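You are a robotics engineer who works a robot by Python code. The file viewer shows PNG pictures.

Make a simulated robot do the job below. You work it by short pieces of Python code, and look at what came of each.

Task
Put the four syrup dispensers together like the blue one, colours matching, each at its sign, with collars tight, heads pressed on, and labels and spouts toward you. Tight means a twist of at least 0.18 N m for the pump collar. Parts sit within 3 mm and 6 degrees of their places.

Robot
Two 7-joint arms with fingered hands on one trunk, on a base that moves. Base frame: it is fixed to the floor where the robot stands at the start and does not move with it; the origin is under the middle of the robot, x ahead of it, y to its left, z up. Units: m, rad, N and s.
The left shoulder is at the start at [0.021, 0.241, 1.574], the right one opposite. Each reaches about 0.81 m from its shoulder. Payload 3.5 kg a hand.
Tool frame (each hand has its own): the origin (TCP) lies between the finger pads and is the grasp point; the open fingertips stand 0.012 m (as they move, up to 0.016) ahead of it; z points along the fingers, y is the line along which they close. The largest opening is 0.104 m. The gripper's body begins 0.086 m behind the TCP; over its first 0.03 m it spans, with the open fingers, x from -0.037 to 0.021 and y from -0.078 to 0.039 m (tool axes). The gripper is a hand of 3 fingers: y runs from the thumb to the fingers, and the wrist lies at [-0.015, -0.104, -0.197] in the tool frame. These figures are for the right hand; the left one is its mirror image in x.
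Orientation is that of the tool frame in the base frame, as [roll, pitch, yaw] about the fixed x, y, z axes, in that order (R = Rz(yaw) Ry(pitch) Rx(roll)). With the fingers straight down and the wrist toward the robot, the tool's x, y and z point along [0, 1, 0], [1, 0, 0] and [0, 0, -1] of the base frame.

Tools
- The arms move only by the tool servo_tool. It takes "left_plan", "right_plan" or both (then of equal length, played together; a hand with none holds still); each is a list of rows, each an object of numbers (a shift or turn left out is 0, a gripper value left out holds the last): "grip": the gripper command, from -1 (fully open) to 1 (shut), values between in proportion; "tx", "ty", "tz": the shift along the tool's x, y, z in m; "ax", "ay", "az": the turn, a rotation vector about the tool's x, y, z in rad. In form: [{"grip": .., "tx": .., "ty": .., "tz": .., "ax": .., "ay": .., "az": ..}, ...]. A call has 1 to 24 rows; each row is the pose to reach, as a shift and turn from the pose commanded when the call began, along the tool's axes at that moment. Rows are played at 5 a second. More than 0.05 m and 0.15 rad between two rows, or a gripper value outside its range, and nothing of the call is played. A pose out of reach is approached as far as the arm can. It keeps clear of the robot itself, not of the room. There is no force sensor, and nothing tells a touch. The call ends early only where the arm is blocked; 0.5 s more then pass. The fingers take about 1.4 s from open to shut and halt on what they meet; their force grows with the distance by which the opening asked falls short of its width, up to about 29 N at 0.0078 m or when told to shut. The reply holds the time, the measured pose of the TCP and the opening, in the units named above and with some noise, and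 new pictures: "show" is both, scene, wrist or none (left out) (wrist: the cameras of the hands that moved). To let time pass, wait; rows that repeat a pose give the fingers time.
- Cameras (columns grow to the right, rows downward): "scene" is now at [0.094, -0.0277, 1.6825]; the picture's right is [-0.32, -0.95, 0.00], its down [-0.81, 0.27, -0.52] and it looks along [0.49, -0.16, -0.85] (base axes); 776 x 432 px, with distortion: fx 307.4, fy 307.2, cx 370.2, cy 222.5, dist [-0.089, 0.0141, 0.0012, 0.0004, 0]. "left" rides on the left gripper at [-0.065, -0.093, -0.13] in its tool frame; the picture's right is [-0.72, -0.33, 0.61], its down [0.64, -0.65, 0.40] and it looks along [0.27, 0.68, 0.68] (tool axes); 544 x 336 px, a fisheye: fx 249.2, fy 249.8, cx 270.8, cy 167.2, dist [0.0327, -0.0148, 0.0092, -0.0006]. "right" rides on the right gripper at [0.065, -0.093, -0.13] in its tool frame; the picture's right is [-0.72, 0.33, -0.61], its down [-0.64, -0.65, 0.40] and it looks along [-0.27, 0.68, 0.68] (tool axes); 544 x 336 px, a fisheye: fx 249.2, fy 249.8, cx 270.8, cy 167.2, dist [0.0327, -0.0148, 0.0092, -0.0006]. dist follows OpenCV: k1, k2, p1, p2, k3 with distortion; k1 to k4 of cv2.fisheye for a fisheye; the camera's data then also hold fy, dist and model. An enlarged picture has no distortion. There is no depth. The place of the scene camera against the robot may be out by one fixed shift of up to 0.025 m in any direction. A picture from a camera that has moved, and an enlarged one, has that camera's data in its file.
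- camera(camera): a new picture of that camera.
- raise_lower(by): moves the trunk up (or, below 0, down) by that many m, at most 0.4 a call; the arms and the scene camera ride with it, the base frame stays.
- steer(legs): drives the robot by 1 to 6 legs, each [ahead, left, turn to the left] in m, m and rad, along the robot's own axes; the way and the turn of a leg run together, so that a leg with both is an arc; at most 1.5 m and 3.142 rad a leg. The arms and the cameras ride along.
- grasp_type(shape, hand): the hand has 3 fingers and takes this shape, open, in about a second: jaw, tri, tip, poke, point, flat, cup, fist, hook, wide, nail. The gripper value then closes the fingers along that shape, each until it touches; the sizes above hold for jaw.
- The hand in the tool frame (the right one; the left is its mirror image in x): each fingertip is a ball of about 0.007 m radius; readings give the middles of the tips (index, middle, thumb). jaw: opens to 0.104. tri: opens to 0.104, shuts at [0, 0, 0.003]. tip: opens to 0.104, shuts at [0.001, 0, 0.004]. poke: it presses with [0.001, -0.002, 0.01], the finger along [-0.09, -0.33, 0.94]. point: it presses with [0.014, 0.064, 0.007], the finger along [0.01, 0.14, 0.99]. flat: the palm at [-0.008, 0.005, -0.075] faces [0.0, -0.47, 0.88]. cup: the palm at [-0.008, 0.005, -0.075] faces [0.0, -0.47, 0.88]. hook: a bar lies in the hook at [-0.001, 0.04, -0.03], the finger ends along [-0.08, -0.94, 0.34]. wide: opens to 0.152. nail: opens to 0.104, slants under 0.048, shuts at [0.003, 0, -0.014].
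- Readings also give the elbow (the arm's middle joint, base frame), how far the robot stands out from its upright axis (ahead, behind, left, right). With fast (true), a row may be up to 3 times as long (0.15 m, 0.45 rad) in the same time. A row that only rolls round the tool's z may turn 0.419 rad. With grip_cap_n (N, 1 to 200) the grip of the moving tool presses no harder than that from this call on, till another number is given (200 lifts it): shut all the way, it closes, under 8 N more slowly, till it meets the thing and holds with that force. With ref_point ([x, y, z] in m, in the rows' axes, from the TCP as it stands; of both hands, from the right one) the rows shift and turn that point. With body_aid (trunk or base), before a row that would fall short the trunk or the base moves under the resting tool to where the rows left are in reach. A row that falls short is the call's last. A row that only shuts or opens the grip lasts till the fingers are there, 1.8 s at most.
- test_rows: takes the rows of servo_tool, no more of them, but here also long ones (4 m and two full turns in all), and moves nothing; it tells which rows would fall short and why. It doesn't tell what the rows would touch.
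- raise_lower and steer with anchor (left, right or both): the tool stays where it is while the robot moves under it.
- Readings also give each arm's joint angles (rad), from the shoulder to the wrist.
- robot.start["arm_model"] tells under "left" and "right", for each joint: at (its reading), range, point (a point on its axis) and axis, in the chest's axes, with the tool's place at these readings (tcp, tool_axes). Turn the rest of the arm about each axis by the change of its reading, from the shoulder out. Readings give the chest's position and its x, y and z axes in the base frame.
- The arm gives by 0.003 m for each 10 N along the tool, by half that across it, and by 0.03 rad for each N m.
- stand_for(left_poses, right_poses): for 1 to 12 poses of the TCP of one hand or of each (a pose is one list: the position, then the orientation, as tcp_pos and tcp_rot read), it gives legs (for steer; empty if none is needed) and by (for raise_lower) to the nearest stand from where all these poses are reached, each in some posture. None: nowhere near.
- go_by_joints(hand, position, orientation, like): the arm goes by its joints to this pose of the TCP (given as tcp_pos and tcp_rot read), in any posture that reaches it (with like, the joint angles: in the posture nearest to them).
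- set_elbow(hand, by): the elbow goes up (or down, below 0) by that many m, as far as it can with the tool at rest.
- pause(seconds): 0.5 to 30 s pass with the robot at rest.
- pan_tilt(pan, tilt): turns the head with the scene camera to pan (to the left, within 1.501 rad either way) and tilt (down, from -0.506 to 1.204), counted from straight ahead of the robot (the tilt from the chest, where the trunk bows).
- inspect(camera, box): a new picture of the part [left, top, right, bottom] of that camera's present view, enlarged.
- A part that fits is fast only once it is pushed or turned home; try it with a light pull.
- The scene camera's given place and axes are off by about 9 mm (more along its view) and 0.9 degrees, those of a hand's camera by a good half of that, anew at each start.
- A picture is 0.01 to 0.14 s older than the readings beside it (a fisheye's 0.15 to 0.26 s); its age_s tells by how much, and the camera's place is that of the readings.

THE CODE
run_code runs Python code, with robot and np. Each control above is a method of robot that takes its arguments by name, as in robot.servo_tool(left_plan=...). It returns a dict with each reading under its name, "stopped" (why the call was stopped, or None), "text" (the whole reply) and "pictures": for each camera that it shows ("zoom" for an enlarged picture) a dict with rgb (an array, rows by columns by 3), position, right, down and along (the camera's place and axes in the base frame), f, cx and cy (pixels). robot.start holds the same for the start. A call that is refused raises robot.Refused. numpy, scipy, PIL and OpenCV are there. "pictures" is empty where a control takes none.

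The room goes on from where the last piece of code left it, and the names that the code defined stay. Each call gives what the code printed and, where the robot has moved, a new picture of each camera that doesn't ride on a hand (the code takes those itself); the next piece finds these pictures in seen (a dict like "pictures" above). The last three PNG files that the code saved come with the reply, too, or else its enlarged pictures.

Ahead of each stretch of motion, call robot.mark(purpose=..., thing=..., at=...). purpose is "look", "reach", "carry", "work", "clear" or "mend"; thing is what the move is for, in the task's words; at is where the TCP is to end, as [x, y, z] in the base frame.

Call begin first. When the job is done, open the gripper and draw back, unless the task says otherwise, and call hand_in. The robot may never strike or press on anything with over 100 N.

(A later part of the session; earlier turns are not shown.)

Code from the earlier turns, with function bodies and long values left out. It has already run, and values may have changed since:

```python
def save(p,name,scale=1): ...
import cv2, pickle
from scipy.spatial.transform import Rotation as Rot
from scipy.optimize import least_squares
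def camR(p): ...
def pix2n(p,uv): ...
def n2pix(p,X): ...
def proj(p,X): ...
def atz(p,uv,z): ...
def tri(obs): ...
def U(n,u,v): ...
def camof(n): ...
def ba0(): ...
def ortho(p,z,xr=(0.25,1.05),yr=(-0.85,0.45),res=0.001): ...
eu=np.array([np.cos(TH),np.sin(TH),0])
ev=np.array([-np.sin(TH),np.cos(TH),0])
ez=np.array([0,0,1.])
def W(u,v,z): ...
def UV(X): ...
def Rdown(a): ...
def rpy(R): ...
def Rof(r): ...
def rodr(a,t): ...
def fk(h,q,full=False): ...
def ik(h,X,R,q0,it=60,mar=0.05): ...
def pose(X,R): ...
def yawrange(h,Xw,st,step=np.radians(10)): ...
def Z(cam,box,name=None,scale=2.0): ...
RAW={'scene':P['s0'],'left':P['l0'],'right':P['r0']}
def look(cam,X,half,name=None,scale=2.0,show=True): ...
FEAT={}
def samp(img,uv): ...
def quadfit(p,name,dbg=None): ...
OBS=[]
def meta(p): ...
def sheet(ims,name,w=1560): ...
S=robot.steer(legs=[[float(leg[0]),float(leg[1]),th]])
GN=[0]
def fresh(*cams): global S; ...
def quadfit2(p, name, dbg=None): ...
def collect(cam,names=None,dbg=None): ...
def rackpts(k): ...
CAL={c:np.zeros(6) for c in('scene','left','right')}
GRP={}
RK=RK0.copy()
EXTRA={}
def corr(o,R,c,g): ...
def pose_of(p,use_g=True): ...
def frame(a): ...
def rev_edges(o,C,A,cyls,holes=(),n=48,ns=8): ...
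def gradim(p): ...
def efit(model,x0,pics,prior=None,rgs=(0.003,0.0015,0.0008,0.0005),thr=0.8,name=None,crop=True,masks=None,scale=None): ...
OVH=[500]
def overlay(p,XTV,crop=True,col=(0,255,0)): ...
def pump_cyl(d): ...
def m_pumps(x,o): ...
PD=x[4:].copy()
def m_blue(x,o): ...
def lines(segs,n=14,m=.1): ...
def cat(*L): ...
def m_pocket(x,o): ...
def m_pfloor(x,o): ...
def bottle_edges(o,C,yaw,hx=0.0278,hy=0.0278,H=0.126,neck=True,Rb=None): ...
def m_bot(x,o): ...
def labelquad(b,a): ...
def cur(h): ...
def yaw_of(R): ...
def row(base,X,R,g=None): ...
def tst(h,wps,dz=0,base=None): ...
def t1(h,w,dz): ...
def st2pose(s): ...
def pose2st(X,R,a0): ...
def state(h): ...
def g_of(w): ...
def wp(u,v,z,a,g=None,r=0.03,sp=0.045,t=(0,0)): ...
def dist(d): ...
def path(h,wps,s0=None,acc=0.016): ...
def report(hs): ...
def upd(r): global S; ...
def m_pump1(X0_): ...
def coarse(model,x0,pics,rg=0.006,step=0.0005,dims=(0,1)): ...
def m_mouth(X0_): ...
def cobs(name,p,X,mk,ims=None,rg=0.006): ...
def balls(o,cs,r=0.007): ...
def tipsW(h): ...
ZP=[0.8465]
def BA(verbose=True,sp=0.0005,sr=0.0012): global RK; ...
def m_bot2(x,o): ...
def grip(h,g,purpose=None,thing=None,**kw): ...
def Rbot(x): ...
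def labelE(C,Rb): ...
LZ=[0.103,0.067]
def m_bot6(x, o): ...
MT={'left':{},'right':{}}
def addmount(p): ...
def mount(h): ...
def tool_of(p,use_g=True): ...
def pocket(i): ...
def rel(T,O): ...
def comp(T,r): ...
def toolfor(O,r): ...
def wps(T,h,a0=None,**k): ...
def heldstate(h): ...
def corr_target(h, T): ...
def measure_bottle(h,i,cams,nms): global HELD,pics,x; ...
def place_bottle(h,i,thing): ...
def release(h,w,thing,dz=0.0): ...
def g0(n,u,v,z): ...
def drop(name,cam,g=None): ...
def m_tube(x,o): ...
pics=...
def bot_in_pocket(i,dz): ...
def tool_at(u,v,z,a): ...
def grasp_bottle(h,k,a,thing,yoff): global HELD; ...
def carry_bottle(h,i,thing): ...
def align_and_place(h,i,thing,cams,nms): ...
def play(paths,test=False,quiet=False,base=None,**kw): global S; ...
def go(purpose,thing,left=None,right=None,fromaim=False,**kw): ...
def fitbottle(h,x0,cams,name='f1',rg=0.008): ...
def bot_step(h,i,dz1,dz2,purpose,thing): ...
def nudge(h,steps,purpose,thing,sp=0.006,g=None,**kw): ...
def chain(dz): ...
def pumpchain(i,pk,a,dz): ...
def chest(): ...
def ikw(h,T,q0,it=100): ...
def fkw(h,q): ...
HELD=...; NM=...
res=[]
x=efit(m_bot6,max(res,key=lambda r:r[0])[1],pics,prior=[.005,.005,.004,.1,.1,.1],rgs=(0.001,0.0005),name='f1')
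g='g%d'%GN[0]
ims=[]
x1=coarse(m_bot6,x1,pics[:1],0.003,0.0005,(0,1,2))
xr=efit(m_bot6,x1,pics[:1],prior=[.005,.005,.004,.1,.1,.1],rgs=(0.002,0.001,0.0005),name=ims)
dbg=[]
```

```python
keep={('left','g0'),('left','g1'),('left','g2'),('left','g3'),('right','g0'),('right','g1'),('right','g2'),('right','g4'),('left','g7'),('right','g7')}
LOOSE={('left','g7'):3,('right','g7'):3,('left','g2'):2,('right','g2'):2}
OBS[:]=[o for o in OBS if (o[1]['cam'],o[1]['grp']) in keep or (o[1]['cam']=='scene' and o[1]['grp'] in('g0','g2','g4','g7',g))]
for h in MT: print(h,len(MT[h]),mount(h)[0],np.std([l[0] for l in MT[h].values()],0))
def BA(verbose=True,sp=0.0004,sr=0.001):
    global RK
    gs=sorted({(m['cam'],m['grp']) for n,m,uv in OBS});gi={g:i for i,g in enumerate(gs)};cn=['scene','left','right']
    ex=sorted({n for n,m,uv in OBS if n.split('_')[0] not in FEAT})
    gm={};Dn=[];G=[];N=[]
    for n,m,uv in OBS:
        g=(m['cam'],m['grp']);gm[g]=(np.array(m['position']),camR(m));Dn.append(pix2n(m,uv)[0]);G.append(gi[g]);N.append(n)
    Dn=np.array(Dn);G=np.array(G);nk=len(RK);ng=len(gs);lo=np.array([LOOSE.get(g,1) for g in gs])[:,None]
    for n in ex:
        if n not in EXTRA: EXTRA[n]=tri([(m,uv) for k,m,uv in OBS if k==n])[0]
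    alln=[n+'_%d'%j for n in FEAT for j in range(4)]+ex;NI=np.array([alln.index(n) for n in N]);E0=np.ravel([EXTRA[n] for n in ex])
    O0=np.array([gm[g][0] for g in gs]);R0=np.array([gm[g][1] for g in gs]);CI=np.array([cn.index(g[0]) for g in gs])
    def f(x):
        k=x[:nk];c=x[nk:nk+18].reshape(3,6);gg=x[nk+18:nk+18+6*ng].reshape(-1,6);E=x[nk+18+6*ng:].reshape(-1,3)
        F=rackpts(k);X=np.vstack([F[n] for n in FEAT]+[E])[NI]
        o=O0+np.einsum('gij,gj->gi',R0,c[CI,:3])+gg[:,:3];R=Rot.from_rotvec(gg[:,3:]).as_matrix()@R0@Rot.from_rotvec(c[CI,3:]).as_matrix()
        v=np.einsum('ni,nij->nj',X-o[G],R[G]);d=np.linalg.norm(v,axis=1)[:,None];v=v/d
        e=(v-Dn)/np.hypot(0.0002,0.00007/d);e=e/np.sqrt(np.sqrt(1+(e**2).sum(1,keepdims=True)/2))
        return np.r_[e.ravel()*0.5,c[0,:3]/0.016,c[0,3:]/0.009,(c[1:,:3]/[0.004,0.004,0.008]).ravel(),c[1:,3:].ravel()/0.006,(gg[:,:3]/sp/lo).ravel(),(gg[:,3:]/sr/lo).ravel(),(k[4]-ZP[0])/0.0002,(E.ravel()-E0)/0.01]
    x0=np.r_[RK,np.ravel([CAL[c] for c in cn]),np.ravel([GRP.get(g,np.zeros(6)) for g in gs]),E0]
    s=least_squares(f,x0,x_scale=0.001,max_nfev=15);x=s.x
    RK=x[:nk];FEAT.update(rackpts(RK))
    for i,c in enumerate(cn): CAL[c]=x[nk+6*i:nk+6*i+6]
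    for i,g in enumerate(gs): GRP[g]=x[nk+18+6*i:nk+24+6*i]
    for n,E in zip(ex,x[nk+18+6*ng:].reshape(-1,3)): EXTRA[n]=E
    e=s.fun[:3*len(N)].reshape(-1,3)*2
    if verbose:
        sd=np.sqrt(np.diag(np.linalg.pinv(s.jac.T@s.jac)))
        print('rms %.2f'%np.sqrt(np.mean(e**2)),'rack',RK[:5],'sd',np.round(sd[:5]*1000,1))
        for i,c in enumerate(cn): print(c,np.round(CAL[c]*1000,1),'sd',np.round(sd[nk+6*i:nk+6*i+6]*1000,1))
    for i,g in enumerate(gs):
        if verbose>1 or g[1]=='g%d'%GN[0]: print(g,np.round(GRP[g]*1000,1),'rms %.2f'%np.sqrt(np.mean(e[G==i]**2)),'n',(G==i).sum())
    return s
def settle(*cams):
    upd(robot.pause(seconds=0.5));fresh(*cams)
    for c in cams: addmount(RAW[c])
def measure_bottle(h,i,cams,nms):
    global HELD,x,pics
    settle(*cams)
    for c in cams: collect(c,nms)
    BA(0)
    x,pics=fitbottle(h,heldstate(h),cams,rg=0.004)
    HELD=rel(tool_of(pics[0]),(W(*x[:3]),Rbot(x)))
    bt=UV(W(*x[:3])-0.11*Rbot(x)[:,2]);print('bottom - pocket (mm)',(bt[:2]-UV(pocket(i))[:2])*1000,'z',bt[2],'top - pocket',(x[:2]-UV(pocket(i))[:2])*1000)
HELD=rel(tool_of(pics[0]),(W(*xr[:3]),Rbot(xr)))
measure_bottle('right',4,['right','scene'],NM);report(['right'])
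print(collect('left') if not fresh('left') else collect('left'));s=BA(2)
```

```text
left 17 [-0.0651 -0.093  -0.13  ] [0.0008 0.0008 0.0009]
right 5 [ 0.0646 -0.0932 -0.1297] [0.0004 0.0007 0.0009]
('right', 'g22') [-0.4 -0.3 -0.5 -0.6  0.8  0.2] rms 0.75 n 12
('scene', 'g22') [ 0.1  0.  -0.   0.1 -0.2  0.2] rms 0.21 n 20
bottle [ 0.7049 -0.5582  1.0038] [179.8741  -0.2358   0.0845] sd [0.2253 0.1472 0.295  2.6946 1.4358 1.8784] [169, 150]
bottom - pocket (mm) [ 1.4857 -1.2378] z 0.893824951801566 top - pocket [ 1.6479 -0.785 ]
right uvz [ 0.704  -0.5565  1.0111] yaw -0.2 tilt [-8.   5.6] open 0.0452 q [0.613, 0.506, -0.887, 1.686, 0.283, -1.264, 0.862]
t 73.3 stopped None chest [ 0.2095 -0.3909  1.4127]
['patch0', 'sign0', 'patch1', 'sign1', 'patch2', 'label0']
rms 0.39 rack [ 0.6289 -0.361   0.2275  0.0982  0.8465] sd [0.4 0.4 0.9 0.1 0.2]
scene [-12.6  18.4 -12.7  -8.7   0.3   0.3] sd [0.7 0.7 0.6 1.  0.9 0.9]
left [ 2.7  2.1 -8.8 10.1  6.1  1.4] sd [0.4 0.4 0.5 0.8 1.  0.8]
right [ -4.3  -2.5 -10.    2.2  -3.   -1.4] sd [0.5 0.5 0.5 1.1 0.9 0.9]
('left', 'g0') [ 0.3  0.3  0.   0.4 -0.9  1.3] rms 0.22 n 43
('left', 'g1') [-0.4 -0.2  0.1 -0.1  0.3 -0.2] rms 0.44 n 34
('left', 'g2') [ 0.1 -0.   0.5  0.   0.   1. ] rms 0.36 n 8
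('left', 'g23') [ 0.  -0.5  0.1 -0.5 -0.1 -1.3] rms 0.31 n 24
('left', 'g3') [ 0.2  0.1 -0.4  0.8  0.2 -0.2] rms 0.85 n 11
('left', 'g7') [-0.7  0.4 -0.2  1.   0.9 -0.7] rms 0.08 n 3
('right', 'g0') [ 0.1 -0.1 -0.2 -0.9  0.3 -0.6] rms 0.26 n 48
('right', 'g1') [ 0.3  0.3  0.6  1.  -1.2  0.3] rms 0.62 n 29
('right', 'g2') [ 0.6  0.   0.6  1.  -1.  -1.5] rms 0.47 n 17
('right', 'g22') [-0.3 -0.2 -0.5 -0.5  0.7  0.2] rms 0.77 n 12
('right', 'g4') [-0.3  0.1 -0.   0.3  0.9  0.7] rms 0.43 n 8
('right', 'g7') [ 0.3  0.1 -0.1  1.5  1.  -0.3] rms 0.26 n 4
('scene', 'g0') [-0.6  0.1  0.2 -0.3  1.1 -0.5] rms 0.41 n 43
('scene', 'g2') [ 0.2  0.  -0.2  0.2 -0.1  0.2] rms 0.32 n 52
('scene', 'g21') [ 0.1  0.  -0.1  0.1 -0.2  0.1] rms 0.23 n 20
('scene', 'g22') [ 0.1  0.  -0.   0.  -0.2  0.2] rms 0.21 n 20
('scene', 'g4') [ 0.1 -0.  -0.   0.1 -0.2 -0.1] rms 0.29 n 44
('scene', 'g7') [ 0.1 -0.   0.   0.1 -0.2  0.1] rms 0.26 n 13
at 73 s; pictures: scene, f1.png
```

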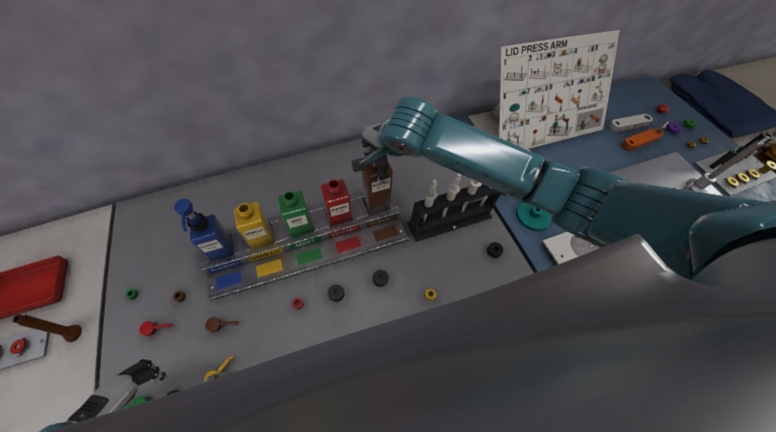

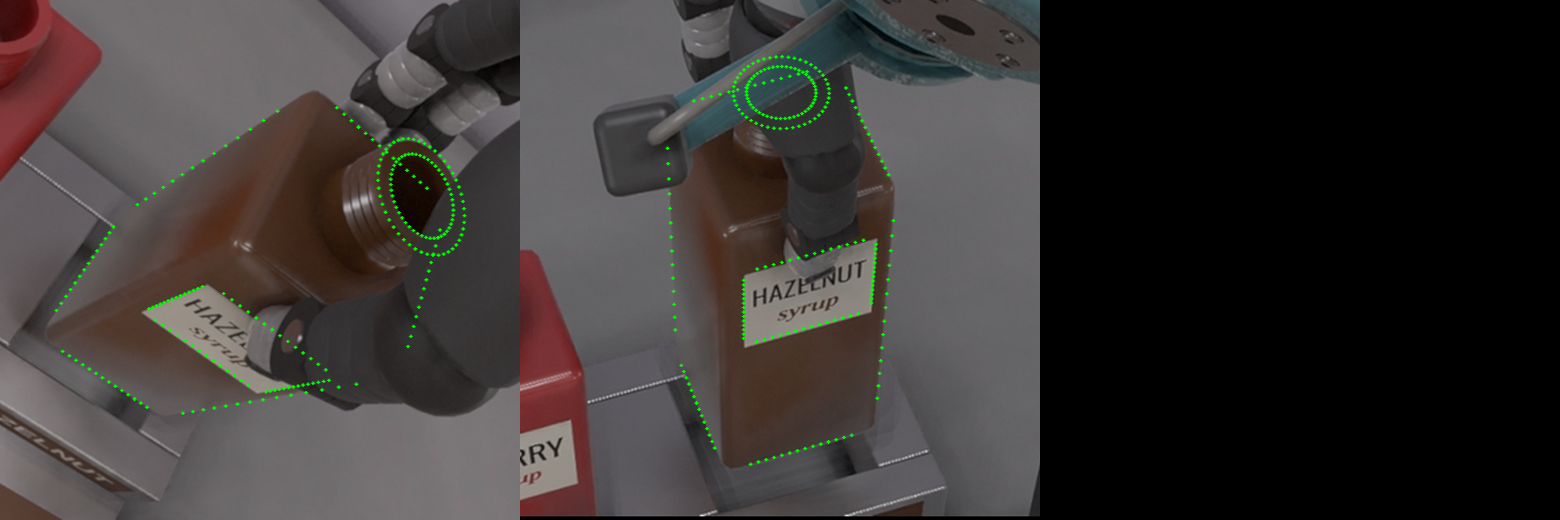

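```python
LZ[:]=[0.1063,0.0703];BA.__defaults__=(True,0.0006,0.0015);BA(0)
x=efit(m_bot6,x,pics,prior=[.005,.005,.004,.1,.1,.1],rgs=(0.0015,0.001,0.0005));HELD=rel(tool_of(pics[0]),(W(*x[:3]),Rbot(x)))
def footerr(i):
    bt=UV(W(*x[:3])-0.11*Rbot(x)[:,2]);return UV(pocket(i))[:2]-bt[:2],bt[2]
e,zb=footerr(4);print(e,zb)
nudge('right',[[e[0],e[1],-0.003],[e[0],e[1],0.881-zb]],'carry','hazelnut (brown) bottle')
measure_bottle('right',4,['right','scene'],NM);e,zb=footerr(4)
if abs(e).max()<0.0009:
    nudge('right',[[0,0,0.872-zb]],'carry','hazelnut (brown) bottle')
    measure_bottle('right',4,['right','scene'],NM);e,zb=footerr(4)
    if zb<0.8745:
        nudge('right',[[0,0,0.8478-zb]],'carry','hazelnut (brown) bottle',sp=0.008);measure_bottle('right',4,['right','scene'],NM)
```

```text
('left', 'g23') [ 0.  -0.5  0.2 -0.5 -0.1 -1.5] rms 0.30 n 24
[-0.0016  0.0013] 0.8936607719546037
right uvz [ 0.702  -0.5537  0.9987] yaw -0.2 tilt [-8.   5.6] open 0.0452 q [0.595, 0.497, -0.895, 1.66, 0.262, -1.232, 0.869]
t 74.3 stopped None chest [ 0.2095 -0.3908  1.4127]
  reached-aim [ 0.4  0.9 -0.1 -1.  -6.   3. ]
('right', 'g24') [ 0.  -0.  -0.3  0.1  0.  -0.5] rms 0.72 n 8
('scene', 'g24') [ 0.1  0.  -0.1  0.1 -0.2  0.2] rms 0.24 n 20
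bottle [ 0.7033 -0.5569  0.9908] [180.0036  -0.2128   0.1998] sd [0.1855 0.129  0.2622 2.5183 1.2806 1.6189] [171, 147]
bottom - pocket (mm) [-0.283   0.0584] z 0.8807803417988027 top - pocket [0.1006 0.4668]
right uvz [ 0.7015 -0.5546  0.9891] yaw -0.2 tilt [-8.   5.6] open 0.0452 q [0.585, 0.49, -0.899, 1.639, 0.25, -1.208, 0.871]
t 75.5 stopped None chest [ 0.2095 -0.3909  1.4127]
  reached-aim [-0.  -0.1 -1.  -1.  -6.   3. ]
('right', 'g25') [-0.   0.1 -0.4  0.3  0.1 -0.5] rms 0.72 n 8
('scene', 'g25') [ 0.1  0.  -0.  -0.  -0.2  0.3] rms 0.21 n 20
bottle [ 0.7034 -0.5571  0.981 ] [179.9814  -0.1514   0.8111] sd [0.1957 0.1268 0.2787 2.5466 1.2985 1.8009] [174, 158]
bottom - pocket (mm) [-1.3965  0.0207] z 0.8710078627971939 top - pocket [0.1608 0.3114]
right uvz [ 0.7034 -0.5558  0.9655] yaw -0.3 tilt [-8.   5.6] open 0.0452 q [0.564, 0.469, -0.908, 1.569, 0.22, -1.143, 0.874]
t 77.0 stopped None chest [ 0.2095 -0.3909  1.4127]
  reached-aim [ 1.9 -1.2 -1.4 -3.  -6.   3. ]
('right', 'g26') [ 0.4 -0.5  0.5 -1.  -0.8  0.2] rms 0.68 n 8
('scene', 'g26') [ 0.1  0.  -0.   0.1 -0.1  0.2] rms 0.24 n 20
bottle [ 0.7037 -0.5566  0.9592] [180.0018  -0.2371   0.1435] sd [0.2031 0.1365 0.3038 2.7808 1.8413 2.6098] [162, 150]
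bottom - pocket (mm) [0.2205 0.2515] z 0.8492006935511915 top - pocket [0.4961 0.7067]
at 77 s; pictures: scene, f1.png
```

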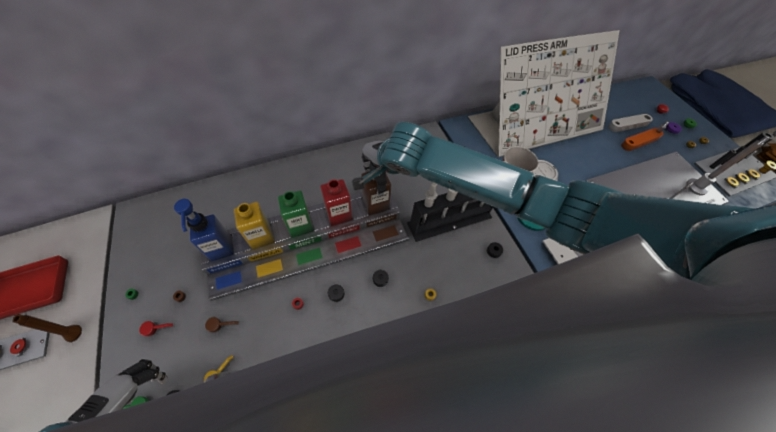

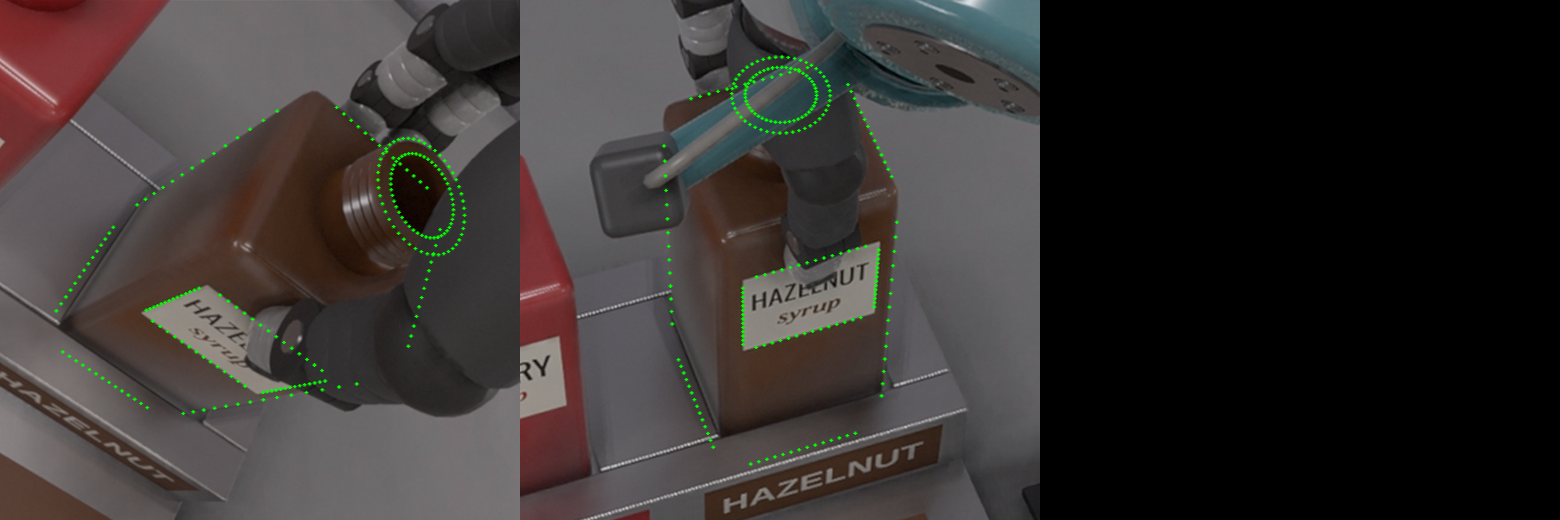

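```python
release('right',0.085,'hazelnut (brown) bottle',-0.0008)
s_=state('right');p0=UV(EXTRA['pump0']);print(p0)
r=go('reach','pump',right=[wp(s_[0],s_[1],1.03,0,r=0.02,sp=0.03),wp(0.69,-0.57,1.075,0,r=0.02),wp(p0[0],p0[1]+0.0025,1.075,0,r=0.012,g=g_of(0.04)),wp(p0[0],p0[1]+0.0025,1.05,0,sp=0.012)])
settle('scene','right','left');print(S['right_fingertips'])
collect('scene');collect('right')
OVH[0]=260;ims=[]
for i in range(3): print(cobs('pump%d'%i,look('right',EXTRA['pump%d'%i],0.055),EXTRA['pump%d'%i],m_pump1,ims,0.003))
for i in range(1,5):
    X=pocket(i)+0.9965*ez
    for c in('scene','right'): print(i,c,cobs('neck%d'%i,look(c,X,0.025),X,m_mouth,ims,0.003))
    EXTRA['neck%d'%i]=X
sheet(ims,'f1.png');save(RAW['right'],'a.png',2)
```

```text
right uvz [ 0.7033 -0.555   0.9648] yaw -0.2 tilt [-8.   3.6] open 0.0869 q [0.564, 0.469, -0.909, 1.567, 0.218, -1.14, 0.874]
t 79.2 stopped None chest [ 0.2093 -0.3907  1.4127]
[ 0.6134 -0.6489  0.9906]
right uvz [ 0.6151 -0.646   1.0498] yaw -0.1 tilt [1.  1.6] open 0.0369 q [0.361, 0.916, -0.716, 2.147, 0.405, -1.272, 0.923]
t 81.5 stopped None chest [ 0.2103 -0.3919  1.4143]
  reached-aim [ 1.7  0.3 -0.2 -1.8  1.   1.6]
[[0.0056, 0.0269, 0.0041], [-0.011, 0.0268, 0.0044], [0.0003, -0.0281, 0.0029]]
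[-0.0008 -0.0005]
[-0.0008 -0.0006]
[-0.0006 -0.0009]
1 scene [ 0.0001 -0.0005]
1 right None
2 scene [-0.0006  0.0002]
2 right [-0.0012 -0.0004]
3 scene [-0.0007  0.0002]
3 right [-0.0013 -0.0004]
4 scene [-0.      0.0001]
4 right [-0.0006 -0.0003]
at 82 s; pictures: scene, f1.png, a.png
```

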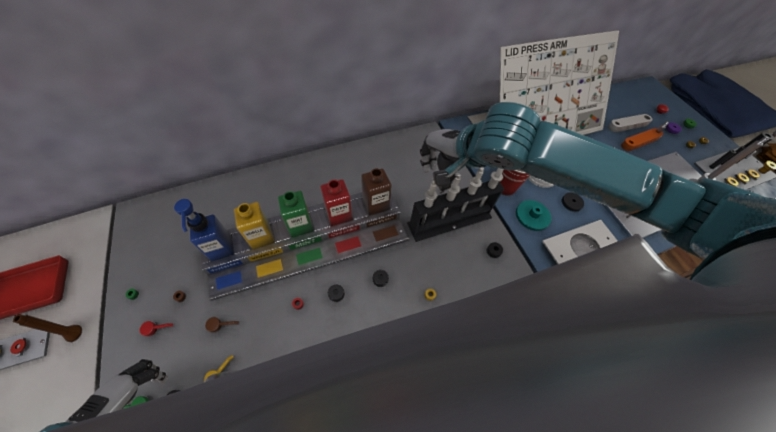

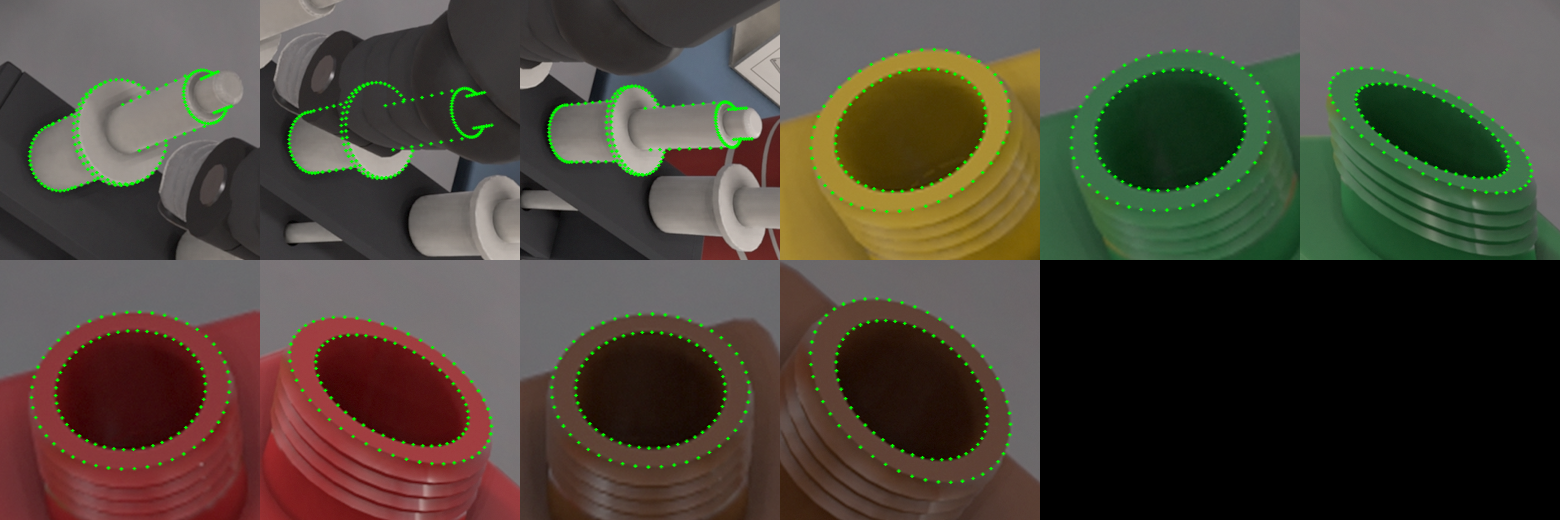

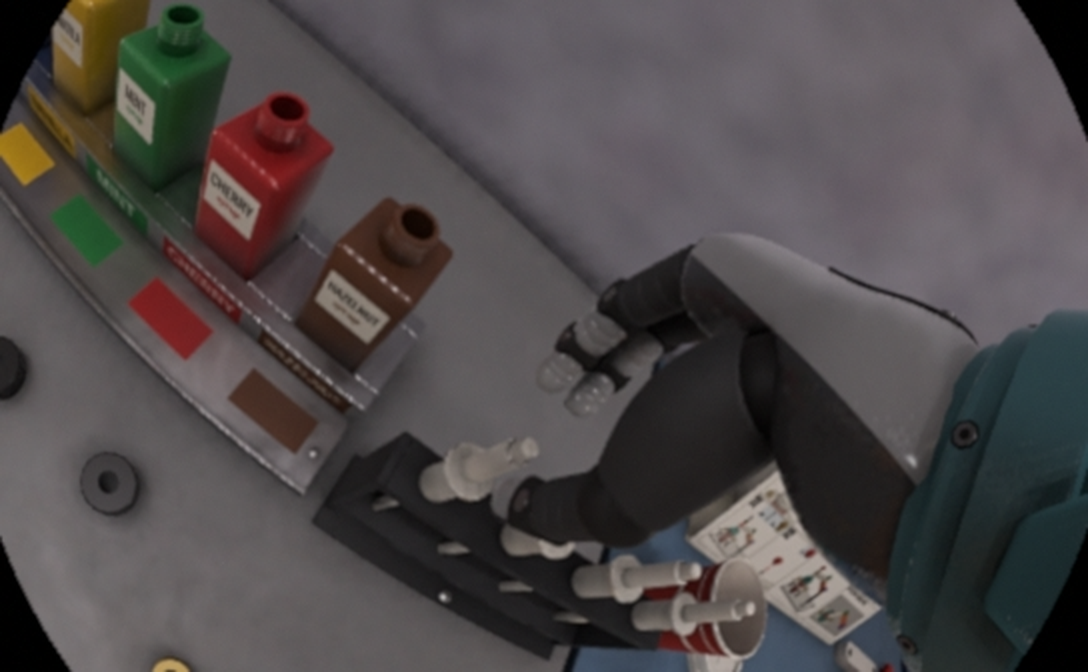

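```python
drop('pump1','right');s=BA(1)
for k in EXTRA:
    if k[:4] in('neck','pump'): print(k,UV(EXTRA[k]))
def tool_now(h): return tool_of(RAW[h])
def approach_grasp(h,Xobj,off,purpose,thing,sp=0.012,**kw):
    # move so that Xobj lies at off in the tool frame; lateral part first, then straight down
    X,R=tool_now(h);d=UV(Xobj-R@np.array(off)-X);print('shift',d*1000)
    return nudge(h,[[d[0],d[1],max(d[2],-0.008)],d],purpose,thing,sp=sp,**kw)
approach_grasp('right',EXTRA['pump0'],[-0.002,0.001,0.023],'reach','pump')
grip('right',1)
def Aof(x): 
    a=ez+x[4]*eu-x[3]*ev;return a/np.linalg.norm(a)
TUBE=[0.12]
def pump_full():
    rt,ht,rs,hs,rf,tf,rb,hb,rtube=PD
    return [(rt,hs,ht-0.001,'s'),(rs,0,hs,'ts'),(rf,-tf,0,'tb'),(rb,-hb,-tf,'bs'),(rtube,-0.085,-hb,'s'),(rtube,-TUBE[0],-0.085,'s')]
def m_pump5(x,o): return rev_edges(o,W(*x[:3]),Aof(x),pump_full(),ns=12)
settle('scene','right')
save(RAW['right'],'a.png',2);p=look('right',EXTRA['pump0'],0.05,'b',1.8)
```

```text
rms 0.38 rack [ 0.6287 -0.361   0.2279  0.0981  0.8465] sd [0.6 0.5 1.1 0.1 0.2]
scene [-12.4  18.1 -12.2  -9.1  -0.1  -0.2] sd [0.8 0.8 0.8 1.1 1.  1.1]
left [ 2.7  2.  -8.5  9.8  6.3  1.2] sd [0.5 0.5 0.6 1.1 1.2 1.1]
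right [-4.3 -2.7 -9.6  2.  -3.3 -1.6] sd [0.6 0.5 0.5 1.3 1.1 1. ]
('right', 'g27') [ 0.4  0.3 -0.1  0.6 -0.6  0.2] rms 0.61 n 33
('scene', 'g27') [ 0.1 -0.   0.   0.2 -0.  -0. ] rms 0.23 n 48
pump0 [ 0.6133 -0.6489  0.9906]
pump1 [ 0.613  -0.7038  0.991 ]
pump2 [ 0.6128 -0.7587  0.9912]
pump3 [ 0.6126 -0.8134  0.9913]
neck1 [ 0.7041 -0.2635  0.9966]
neck2 [ 0.7033 -0.3608  0.9963]
neck3 [ 0.7031 -0.459   0.9962]
neck4 [ 0.7035 -0.5572  0.9963]
shift [ -0.6266  -1.0327 -36.5792]
right uvz [ 0.6134 -0.6465  1.0131] yaw -0.1 tilt [1.  1.6] open 0.0402 q [0.323, 0.895, -0.764, 2.063, 0.332, -1.173, 0.942]
t 83.2 stopped None chest [ 0.2103 -0.3919  1.4143]
  reached-aim [ 0.6  0.9 -0.3 -1.8  1.   1.6]
right uvz [ 0.6135 -0.6465  1.0133] yaw -0.1 tilt [1.  1.6] open 0.0043 q [0.323, 0.895, -0.764, 2.063, 0.332, -1.173, 0.942]
t 85.1 stopped None chest [ 0.2103 -0.3918  1.4143]
[[0.0057, 0.0066, 0.0037], [-0.0107, 0.0081, 0.0035], [-0.0006, -0.0141, 0.0029]]
at 86 s; pictures: scene, a.png, b.png
```

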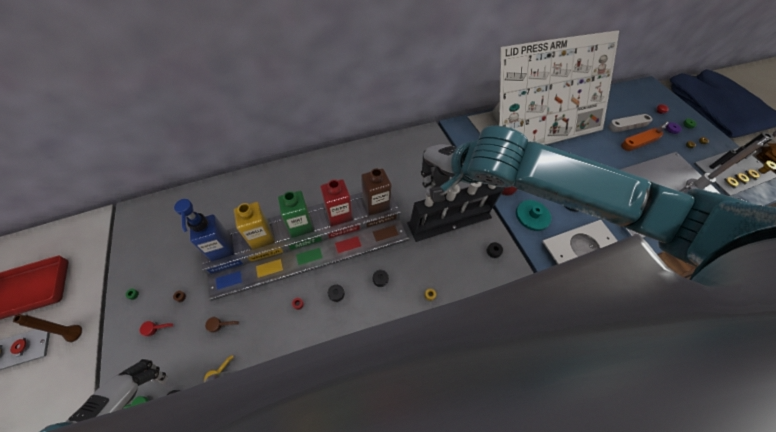

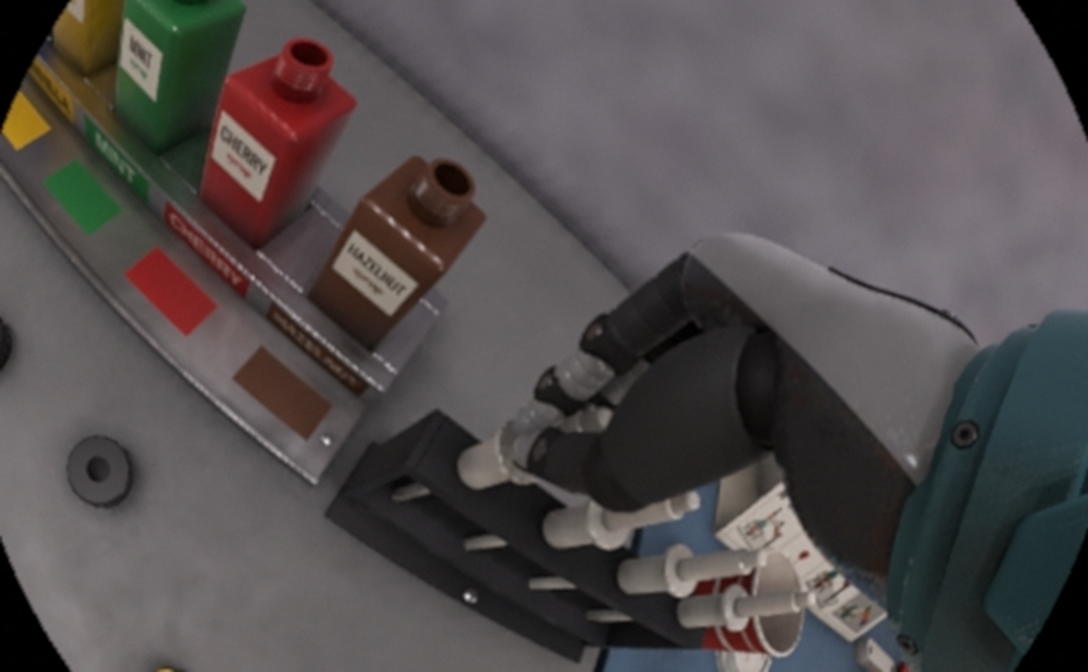

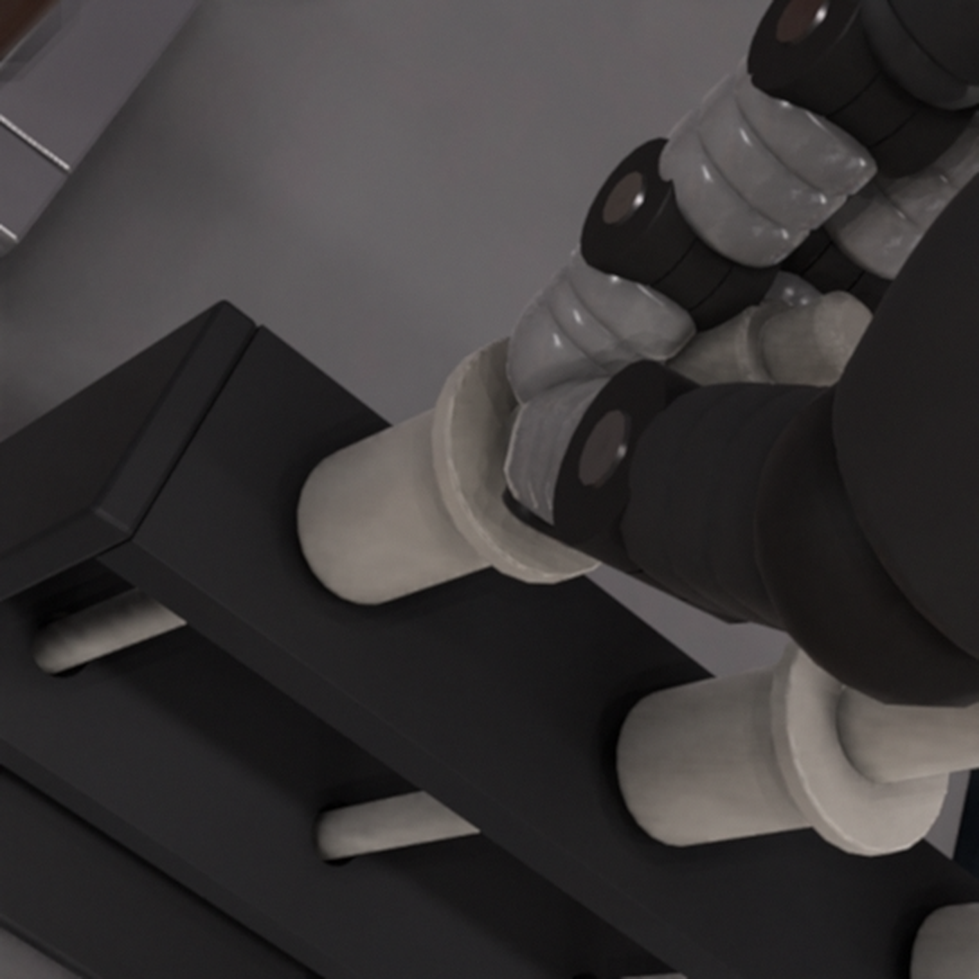

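```python
def pump_pose(x):
    e1,e2,a=frame(Aof(x));return W(*x[:3]),np.array([e1,e2,a]).T
def fitpump(x0,cams,name='f1',rg=0.004,half=0.085,low=0.04,tilt=0.06):
    X=W(*x0[:3])-low*Aof(x0);pics=[look(c,X,half) for c in cams];pics=[p for p in pics if p is not None]
    x=coarse(m_pump5,x0,pics,rg,0.0007,(0,1))
    best=None
    for du in np.arange(-tilt,tilt+1e-9,0.02):
        for dv in np.arange(-tilt,tilt+1e-9,0.02):
            x1=x.copy();x1[3:5]+=du,dv;x1[:3]+=UV(Aof(x)-Aof(x1))*0.02;sc=score(m_pump5,x1,pics)
            if best is None or sc>best[0]: best=(sc,x1)
    x=coarse(m_pump5,best[1],pics,0.002,0.0005,(0,1,2))
    x=efit(m_pump5,x,pics,prior=[.003,.003,.002,.05,.05],rgs=(0.002,0.001,0.0006,0.0004),name=name)
    print('pump',x[:3],'tilt',np.round(x[3:]*1000,1),'sd',np.round(efit.sd*1000,2),efit.n);return x,pics
def score(model,x,pics,sg=2.0):
    tot=0
    for p in pics:
        if 'gxy' not in p: p['gxy']=np.gradient(cv2.GaussianBlur(gradim(p),(0,0),sg),axis=(0,1))
        gy,gx=p['gxy'];o,R=pose_of(p);X,T,vis=model(x,o);uv=n2pix(p,(X-o)@R);tt=n2pix(p,(X+T*1e-4-o)@R)-uv;tt/=np.linalg.norm(tt,axis=1)[:,None]+1e-12;H,Wd=gx.shape[:2]
        ok=vis&(uv[:,0]>2)&(uv[:,1]>2)&(uv[:,0]<Wd-3)&(uv[:,1]<H-3);j,i=np.round(uv[ok]).astype(int).T;t=tt[ok]
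        gn=np.linalg.norm(gx[i,j]*t[:,1:2]-gy[i,j]*t[:,0:1],axis=1);gt=np.linalg.norm(gx[i,j]*t[:,0:1]+gy[i,j]*t[:,1:2],axis=1)
        tot+=np.tanh(np.maximum(gn-gt,0)*sg/4).sum()
    return tot
def heldaxis(h):
    O=comp(tool_of(RAW[h]),HELD);a=O[1][:,2];return np.r_[UV(O[0]),-a@ev/a[2],a@eu/a[2]]
collect('right',['patch3','patch4','sign4']);BA(0)
OVH[0]=520
x,pics=fitpump(np.r_[UV(EXTRA['pump0']),0,0],['right','scene'],rg=0.002,tilt=0.02,name=None)
HELD=rel(tool_of(pics[0]),pump_pose(x));print(HELD[0],HELD[1][:,2])
def carry_pump(i,a):
    s_=state('right');n=UV(EXTRA['neck%d'%i]);T=tool_at(0,0,0,a);d=UV(T[1]@HELD[0])
    return go('carry','pump',right=[wp(s_[0],s_[1],1.11,np.degrees(s_[3]),sp=0.025,r=0.005),wp(s_[0],s_[1],1.195,np.degrees(s_[3]),r=0.05,sp=0.035),wp(n[0]-d[0],n[1]-d[1],1.195,a,r=0.012),wp(n[0]-d[0],n[1]-d[1],1.175,a,sp=0.012)])
r=carry_pump(1,35)
settle('scene','right','left');print(S['right_fingertips'])
save(RAW['right'],'a.png',2);x0=heldaxis('right');p=look('scene',W(*x0[:3])-0.07*ez,0.11,'b',1.8)
```

```text
('right', 'g28') [-0.4  0.5 -0.1  0.9  0.9 -0.2] rms 0.40 n 12
pump [ 0.6137 -0.6506  0.9932] tilt [25.  16.9] sd [0.48 0.36 0.8  3.05 3.99] [167, 144]
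[-0.0037  0.0012  0.0194] [-0.0231  0.0163 -0.9996]
right uvz [ 0.6969 -0.2618  1.1777] yaw 35.0 tilt [4.8 0.2] open 0.0 q [1.222, -0.068, -1.206, 1.325, 0.723, -1.306, 0.644]
t 89.7 stopped None chest [ 0.2098 -0.3904  1.4143]
  reached-aim [-4.1 -0.6  2.7  0.3  4.8  0.2]
[[0.004, -0.0017, 0.0019], [-0.0129, 0.0122, 0.0051], [-0.0021, -0.0068, 0.0022]]
at 90 s; pictures: scene, a.png, b.png
```

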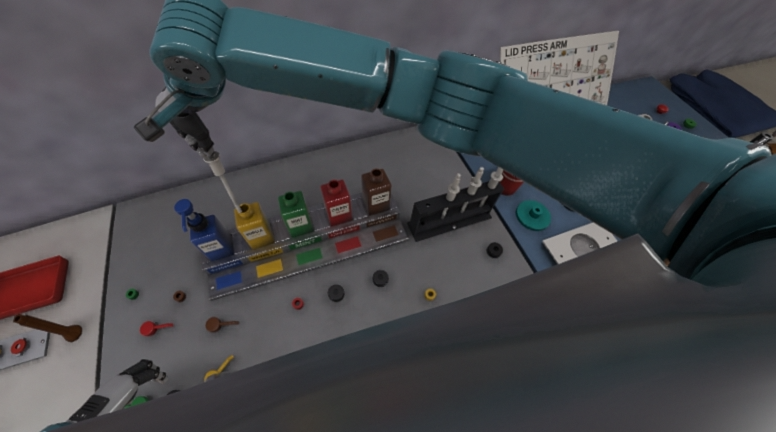

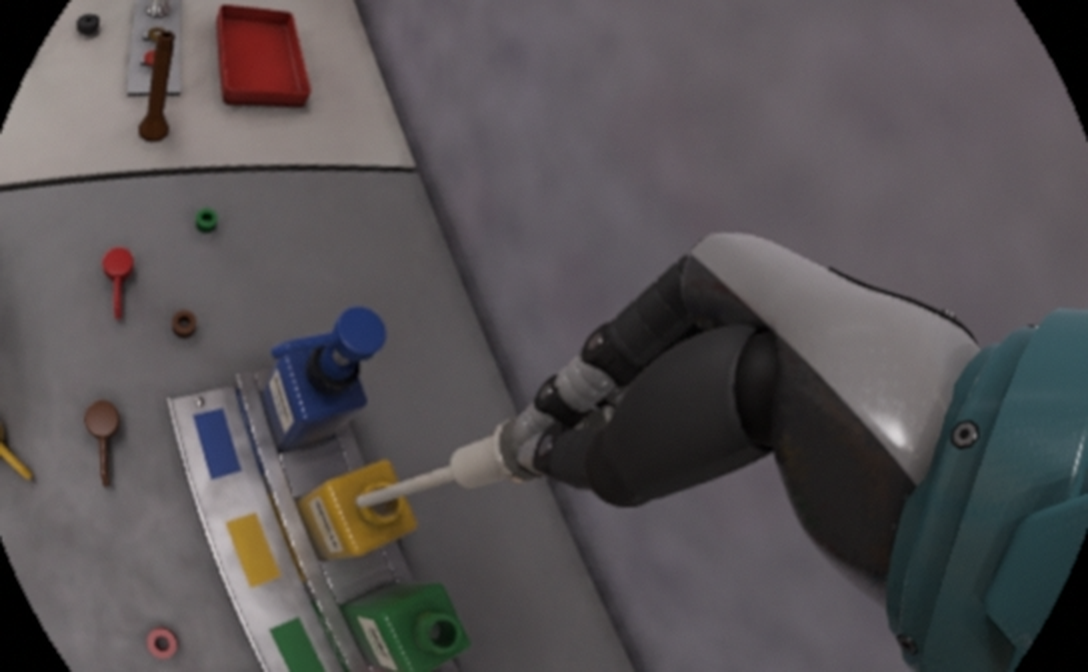

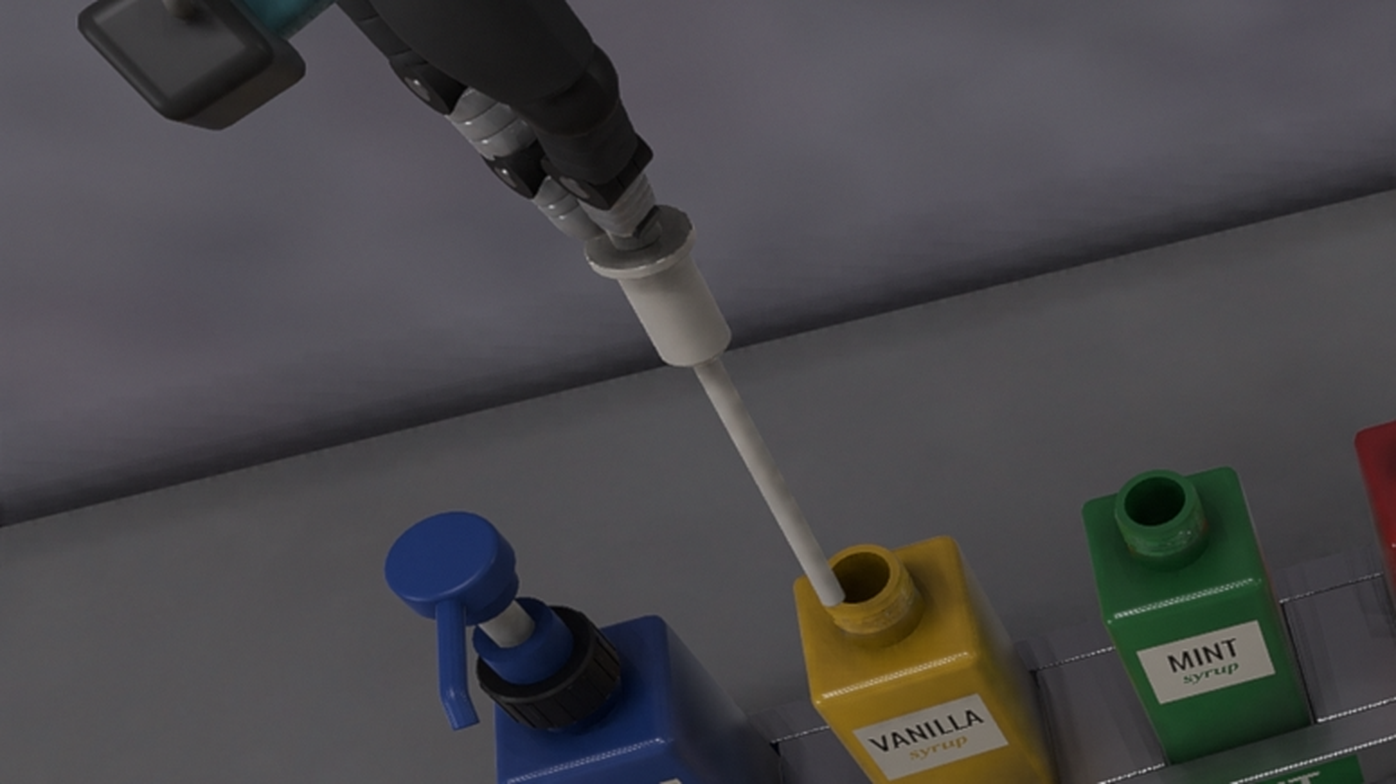

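```python
for c in('scene','right'): collect(c,['patch0','patch1','patch2','sign1','label0'])
BA(0)
Xe,e=tri([(RAW['right'],(363/2,501/2)),U('b',833,598)]);Xb,e2=tri([(RAW['right'],(468/2,466/2)),U('b',699,342)]);print(UV(Xe),e,UV(Xb),e2)
def pump_full():
    rt,ht,rs,hs,rf,tf,rb,hb,rtube=PD
    return [(rt,hs,ht-0.001,'s'),(rs,0,hs,''),(rf,-tf,0,'tb'),(rb,-hb,-tf,'bs'),(rtube,-0.085,-hb,'s'),(rtube,-TUBE[0],-0.085,'sb')]
TUBE[0]=0.138
x0=heldaxis('right');print(x0);OVH[0]=780
x,pics=fitpump(x0,['right','scene'],rg=0.008,tilt=0.16,low=0.06,half=0.095)
def m_p6(x,o):
    TUBE[0]=x[5];return m_pump5(x[:5],o)
best=max(np.arange(0.12,0.15,0.001),key=lambda L:score(m_p6,np.r_[x,L],pics));print(best)
x6=efit(m_p6,np.r_[x,best],pics,prior=[.003,.003,.002,.05,.05,.01],rgs=(0.001,0.0006,0.0004),name='f1');print(x6,efit.sd);x=x6[:5];TUBE[0]=x6[5]
```

```text
('right', 'g29') [-0.2  0.2 -0.3  0.4  0.7  0.4] rms 0.37 n 8
('scene', 'g29') [ 0.1  0.  -0.   0.2 -0.1 -0.3] rms 0.24 n 20
[ 0.6843 -0.2587  1.0148] [0.0012110284333318433, 0.0012110284333318407] [ 0.701  -0.2623  1.1166] [0.0009434819389025154, 0.0009434819389025407]
[ 0.6999 -0.2644  1.1594  0.014   0.0272]
pump [ 0.7009 -0.2644  1.1559] tilt [45.4 58.3] sd [0.28 0.08 0.3  1.02 2.64] [148, 176]
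0.14900000000000002
[ 0.7014 -0.2644  1.1553  0.0446  0.0743  0.1479] [0.0003 0.0001 0.0003 0.0009 0.004  0.0007]
at 90 s; pictures: f1.png
```

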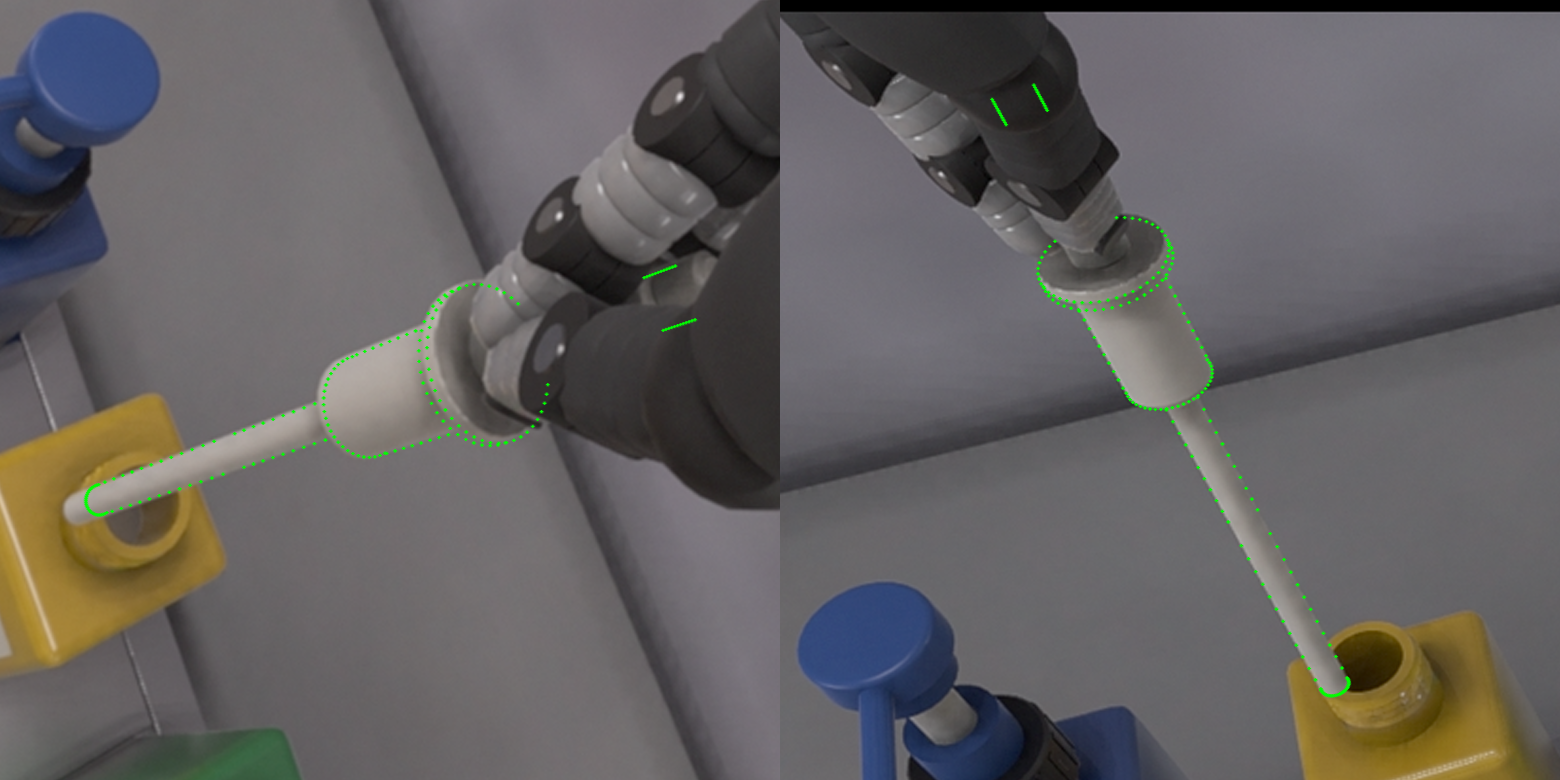

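```python
for t0 in(0.10,0.13,0.16):
    x0=np.array([0.7035+(t0-.1)*0.03,-0.2640,1.154-(t0-.1)*0.03,0.04,t0]);TUBE[0]=0.139
    x1=coarse(m_pump5,x0,pics,0.004,0.0007,(0,1,2))
    x6=efit(m_p6,np.r_[x1,0.139],pics,prior=[.003,.003,.003,.05,.05,.01],rgs=(0.003,0.002,0.001,0.0006,0.0004),name='f1' if t0==0.13 else None);print(x6,efit.n,score(m_p6,x6,pics))
```

```text
[ 0.7041 -0.2637  1.1544  0.0375  0.1049  0.1425] [153, 180] 267.44917226232513
[ 0.7042 -0.2636  1.1542  0.0375  0.106   0.1452] [154, 189] 281.1789965618166
[ 0.704  -0.2637  1.1544  0.0379  0.1042  0.1455] [154, 190] 279.8710890657392
at 90 s; pictures: f1.png
```

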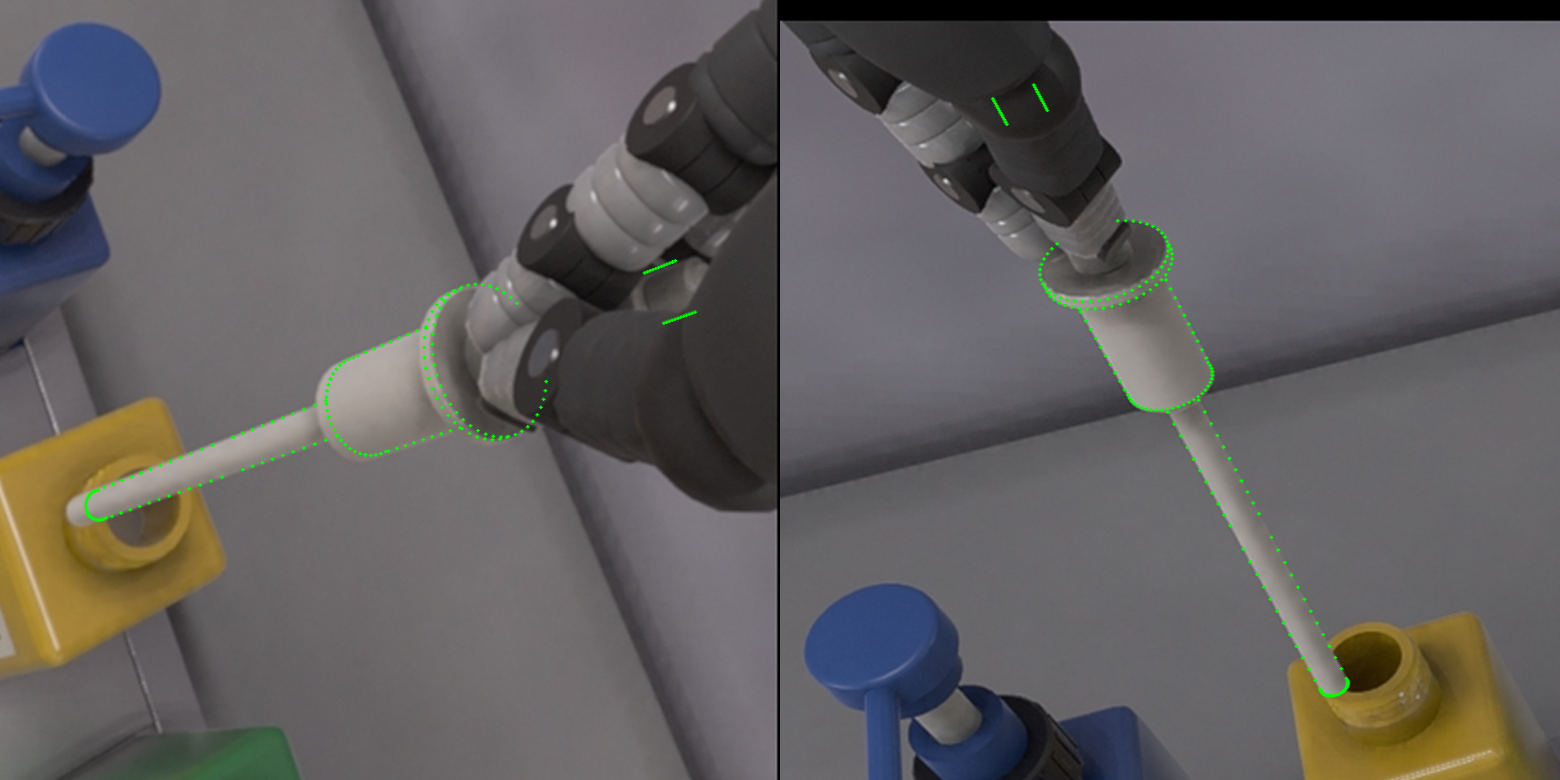

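```python
old=pics
settle('scene','right');print(S['right_fingertips'],S['right_opening'])
for c in('scene','right'): collect(c,['patch0','patch1','patch2','sign1','label0'])
BA(0)
X=W(0.698,-0.262,1.09)
pics=[look('right',X,0.09,'a',1.9),look('scene',X,0.09,'b',2)]
```

```text
[[0.0057, -0.0034, 0.0024], [-0.0106, 0.0117, 0.0049], [-0.0016, -0.0058, 0.0021]] 0.0
('right', 'g30') [-0.2  0.2 -0.1  0.4  0.6  0.7] rms 0.24 n 8
('scene', 'g30') [ 0.   0.  -0.   0.2 -0.1 -0.3] rms 0.24 n 20
at 91 s; pictures: scene, a.png, b.png
```

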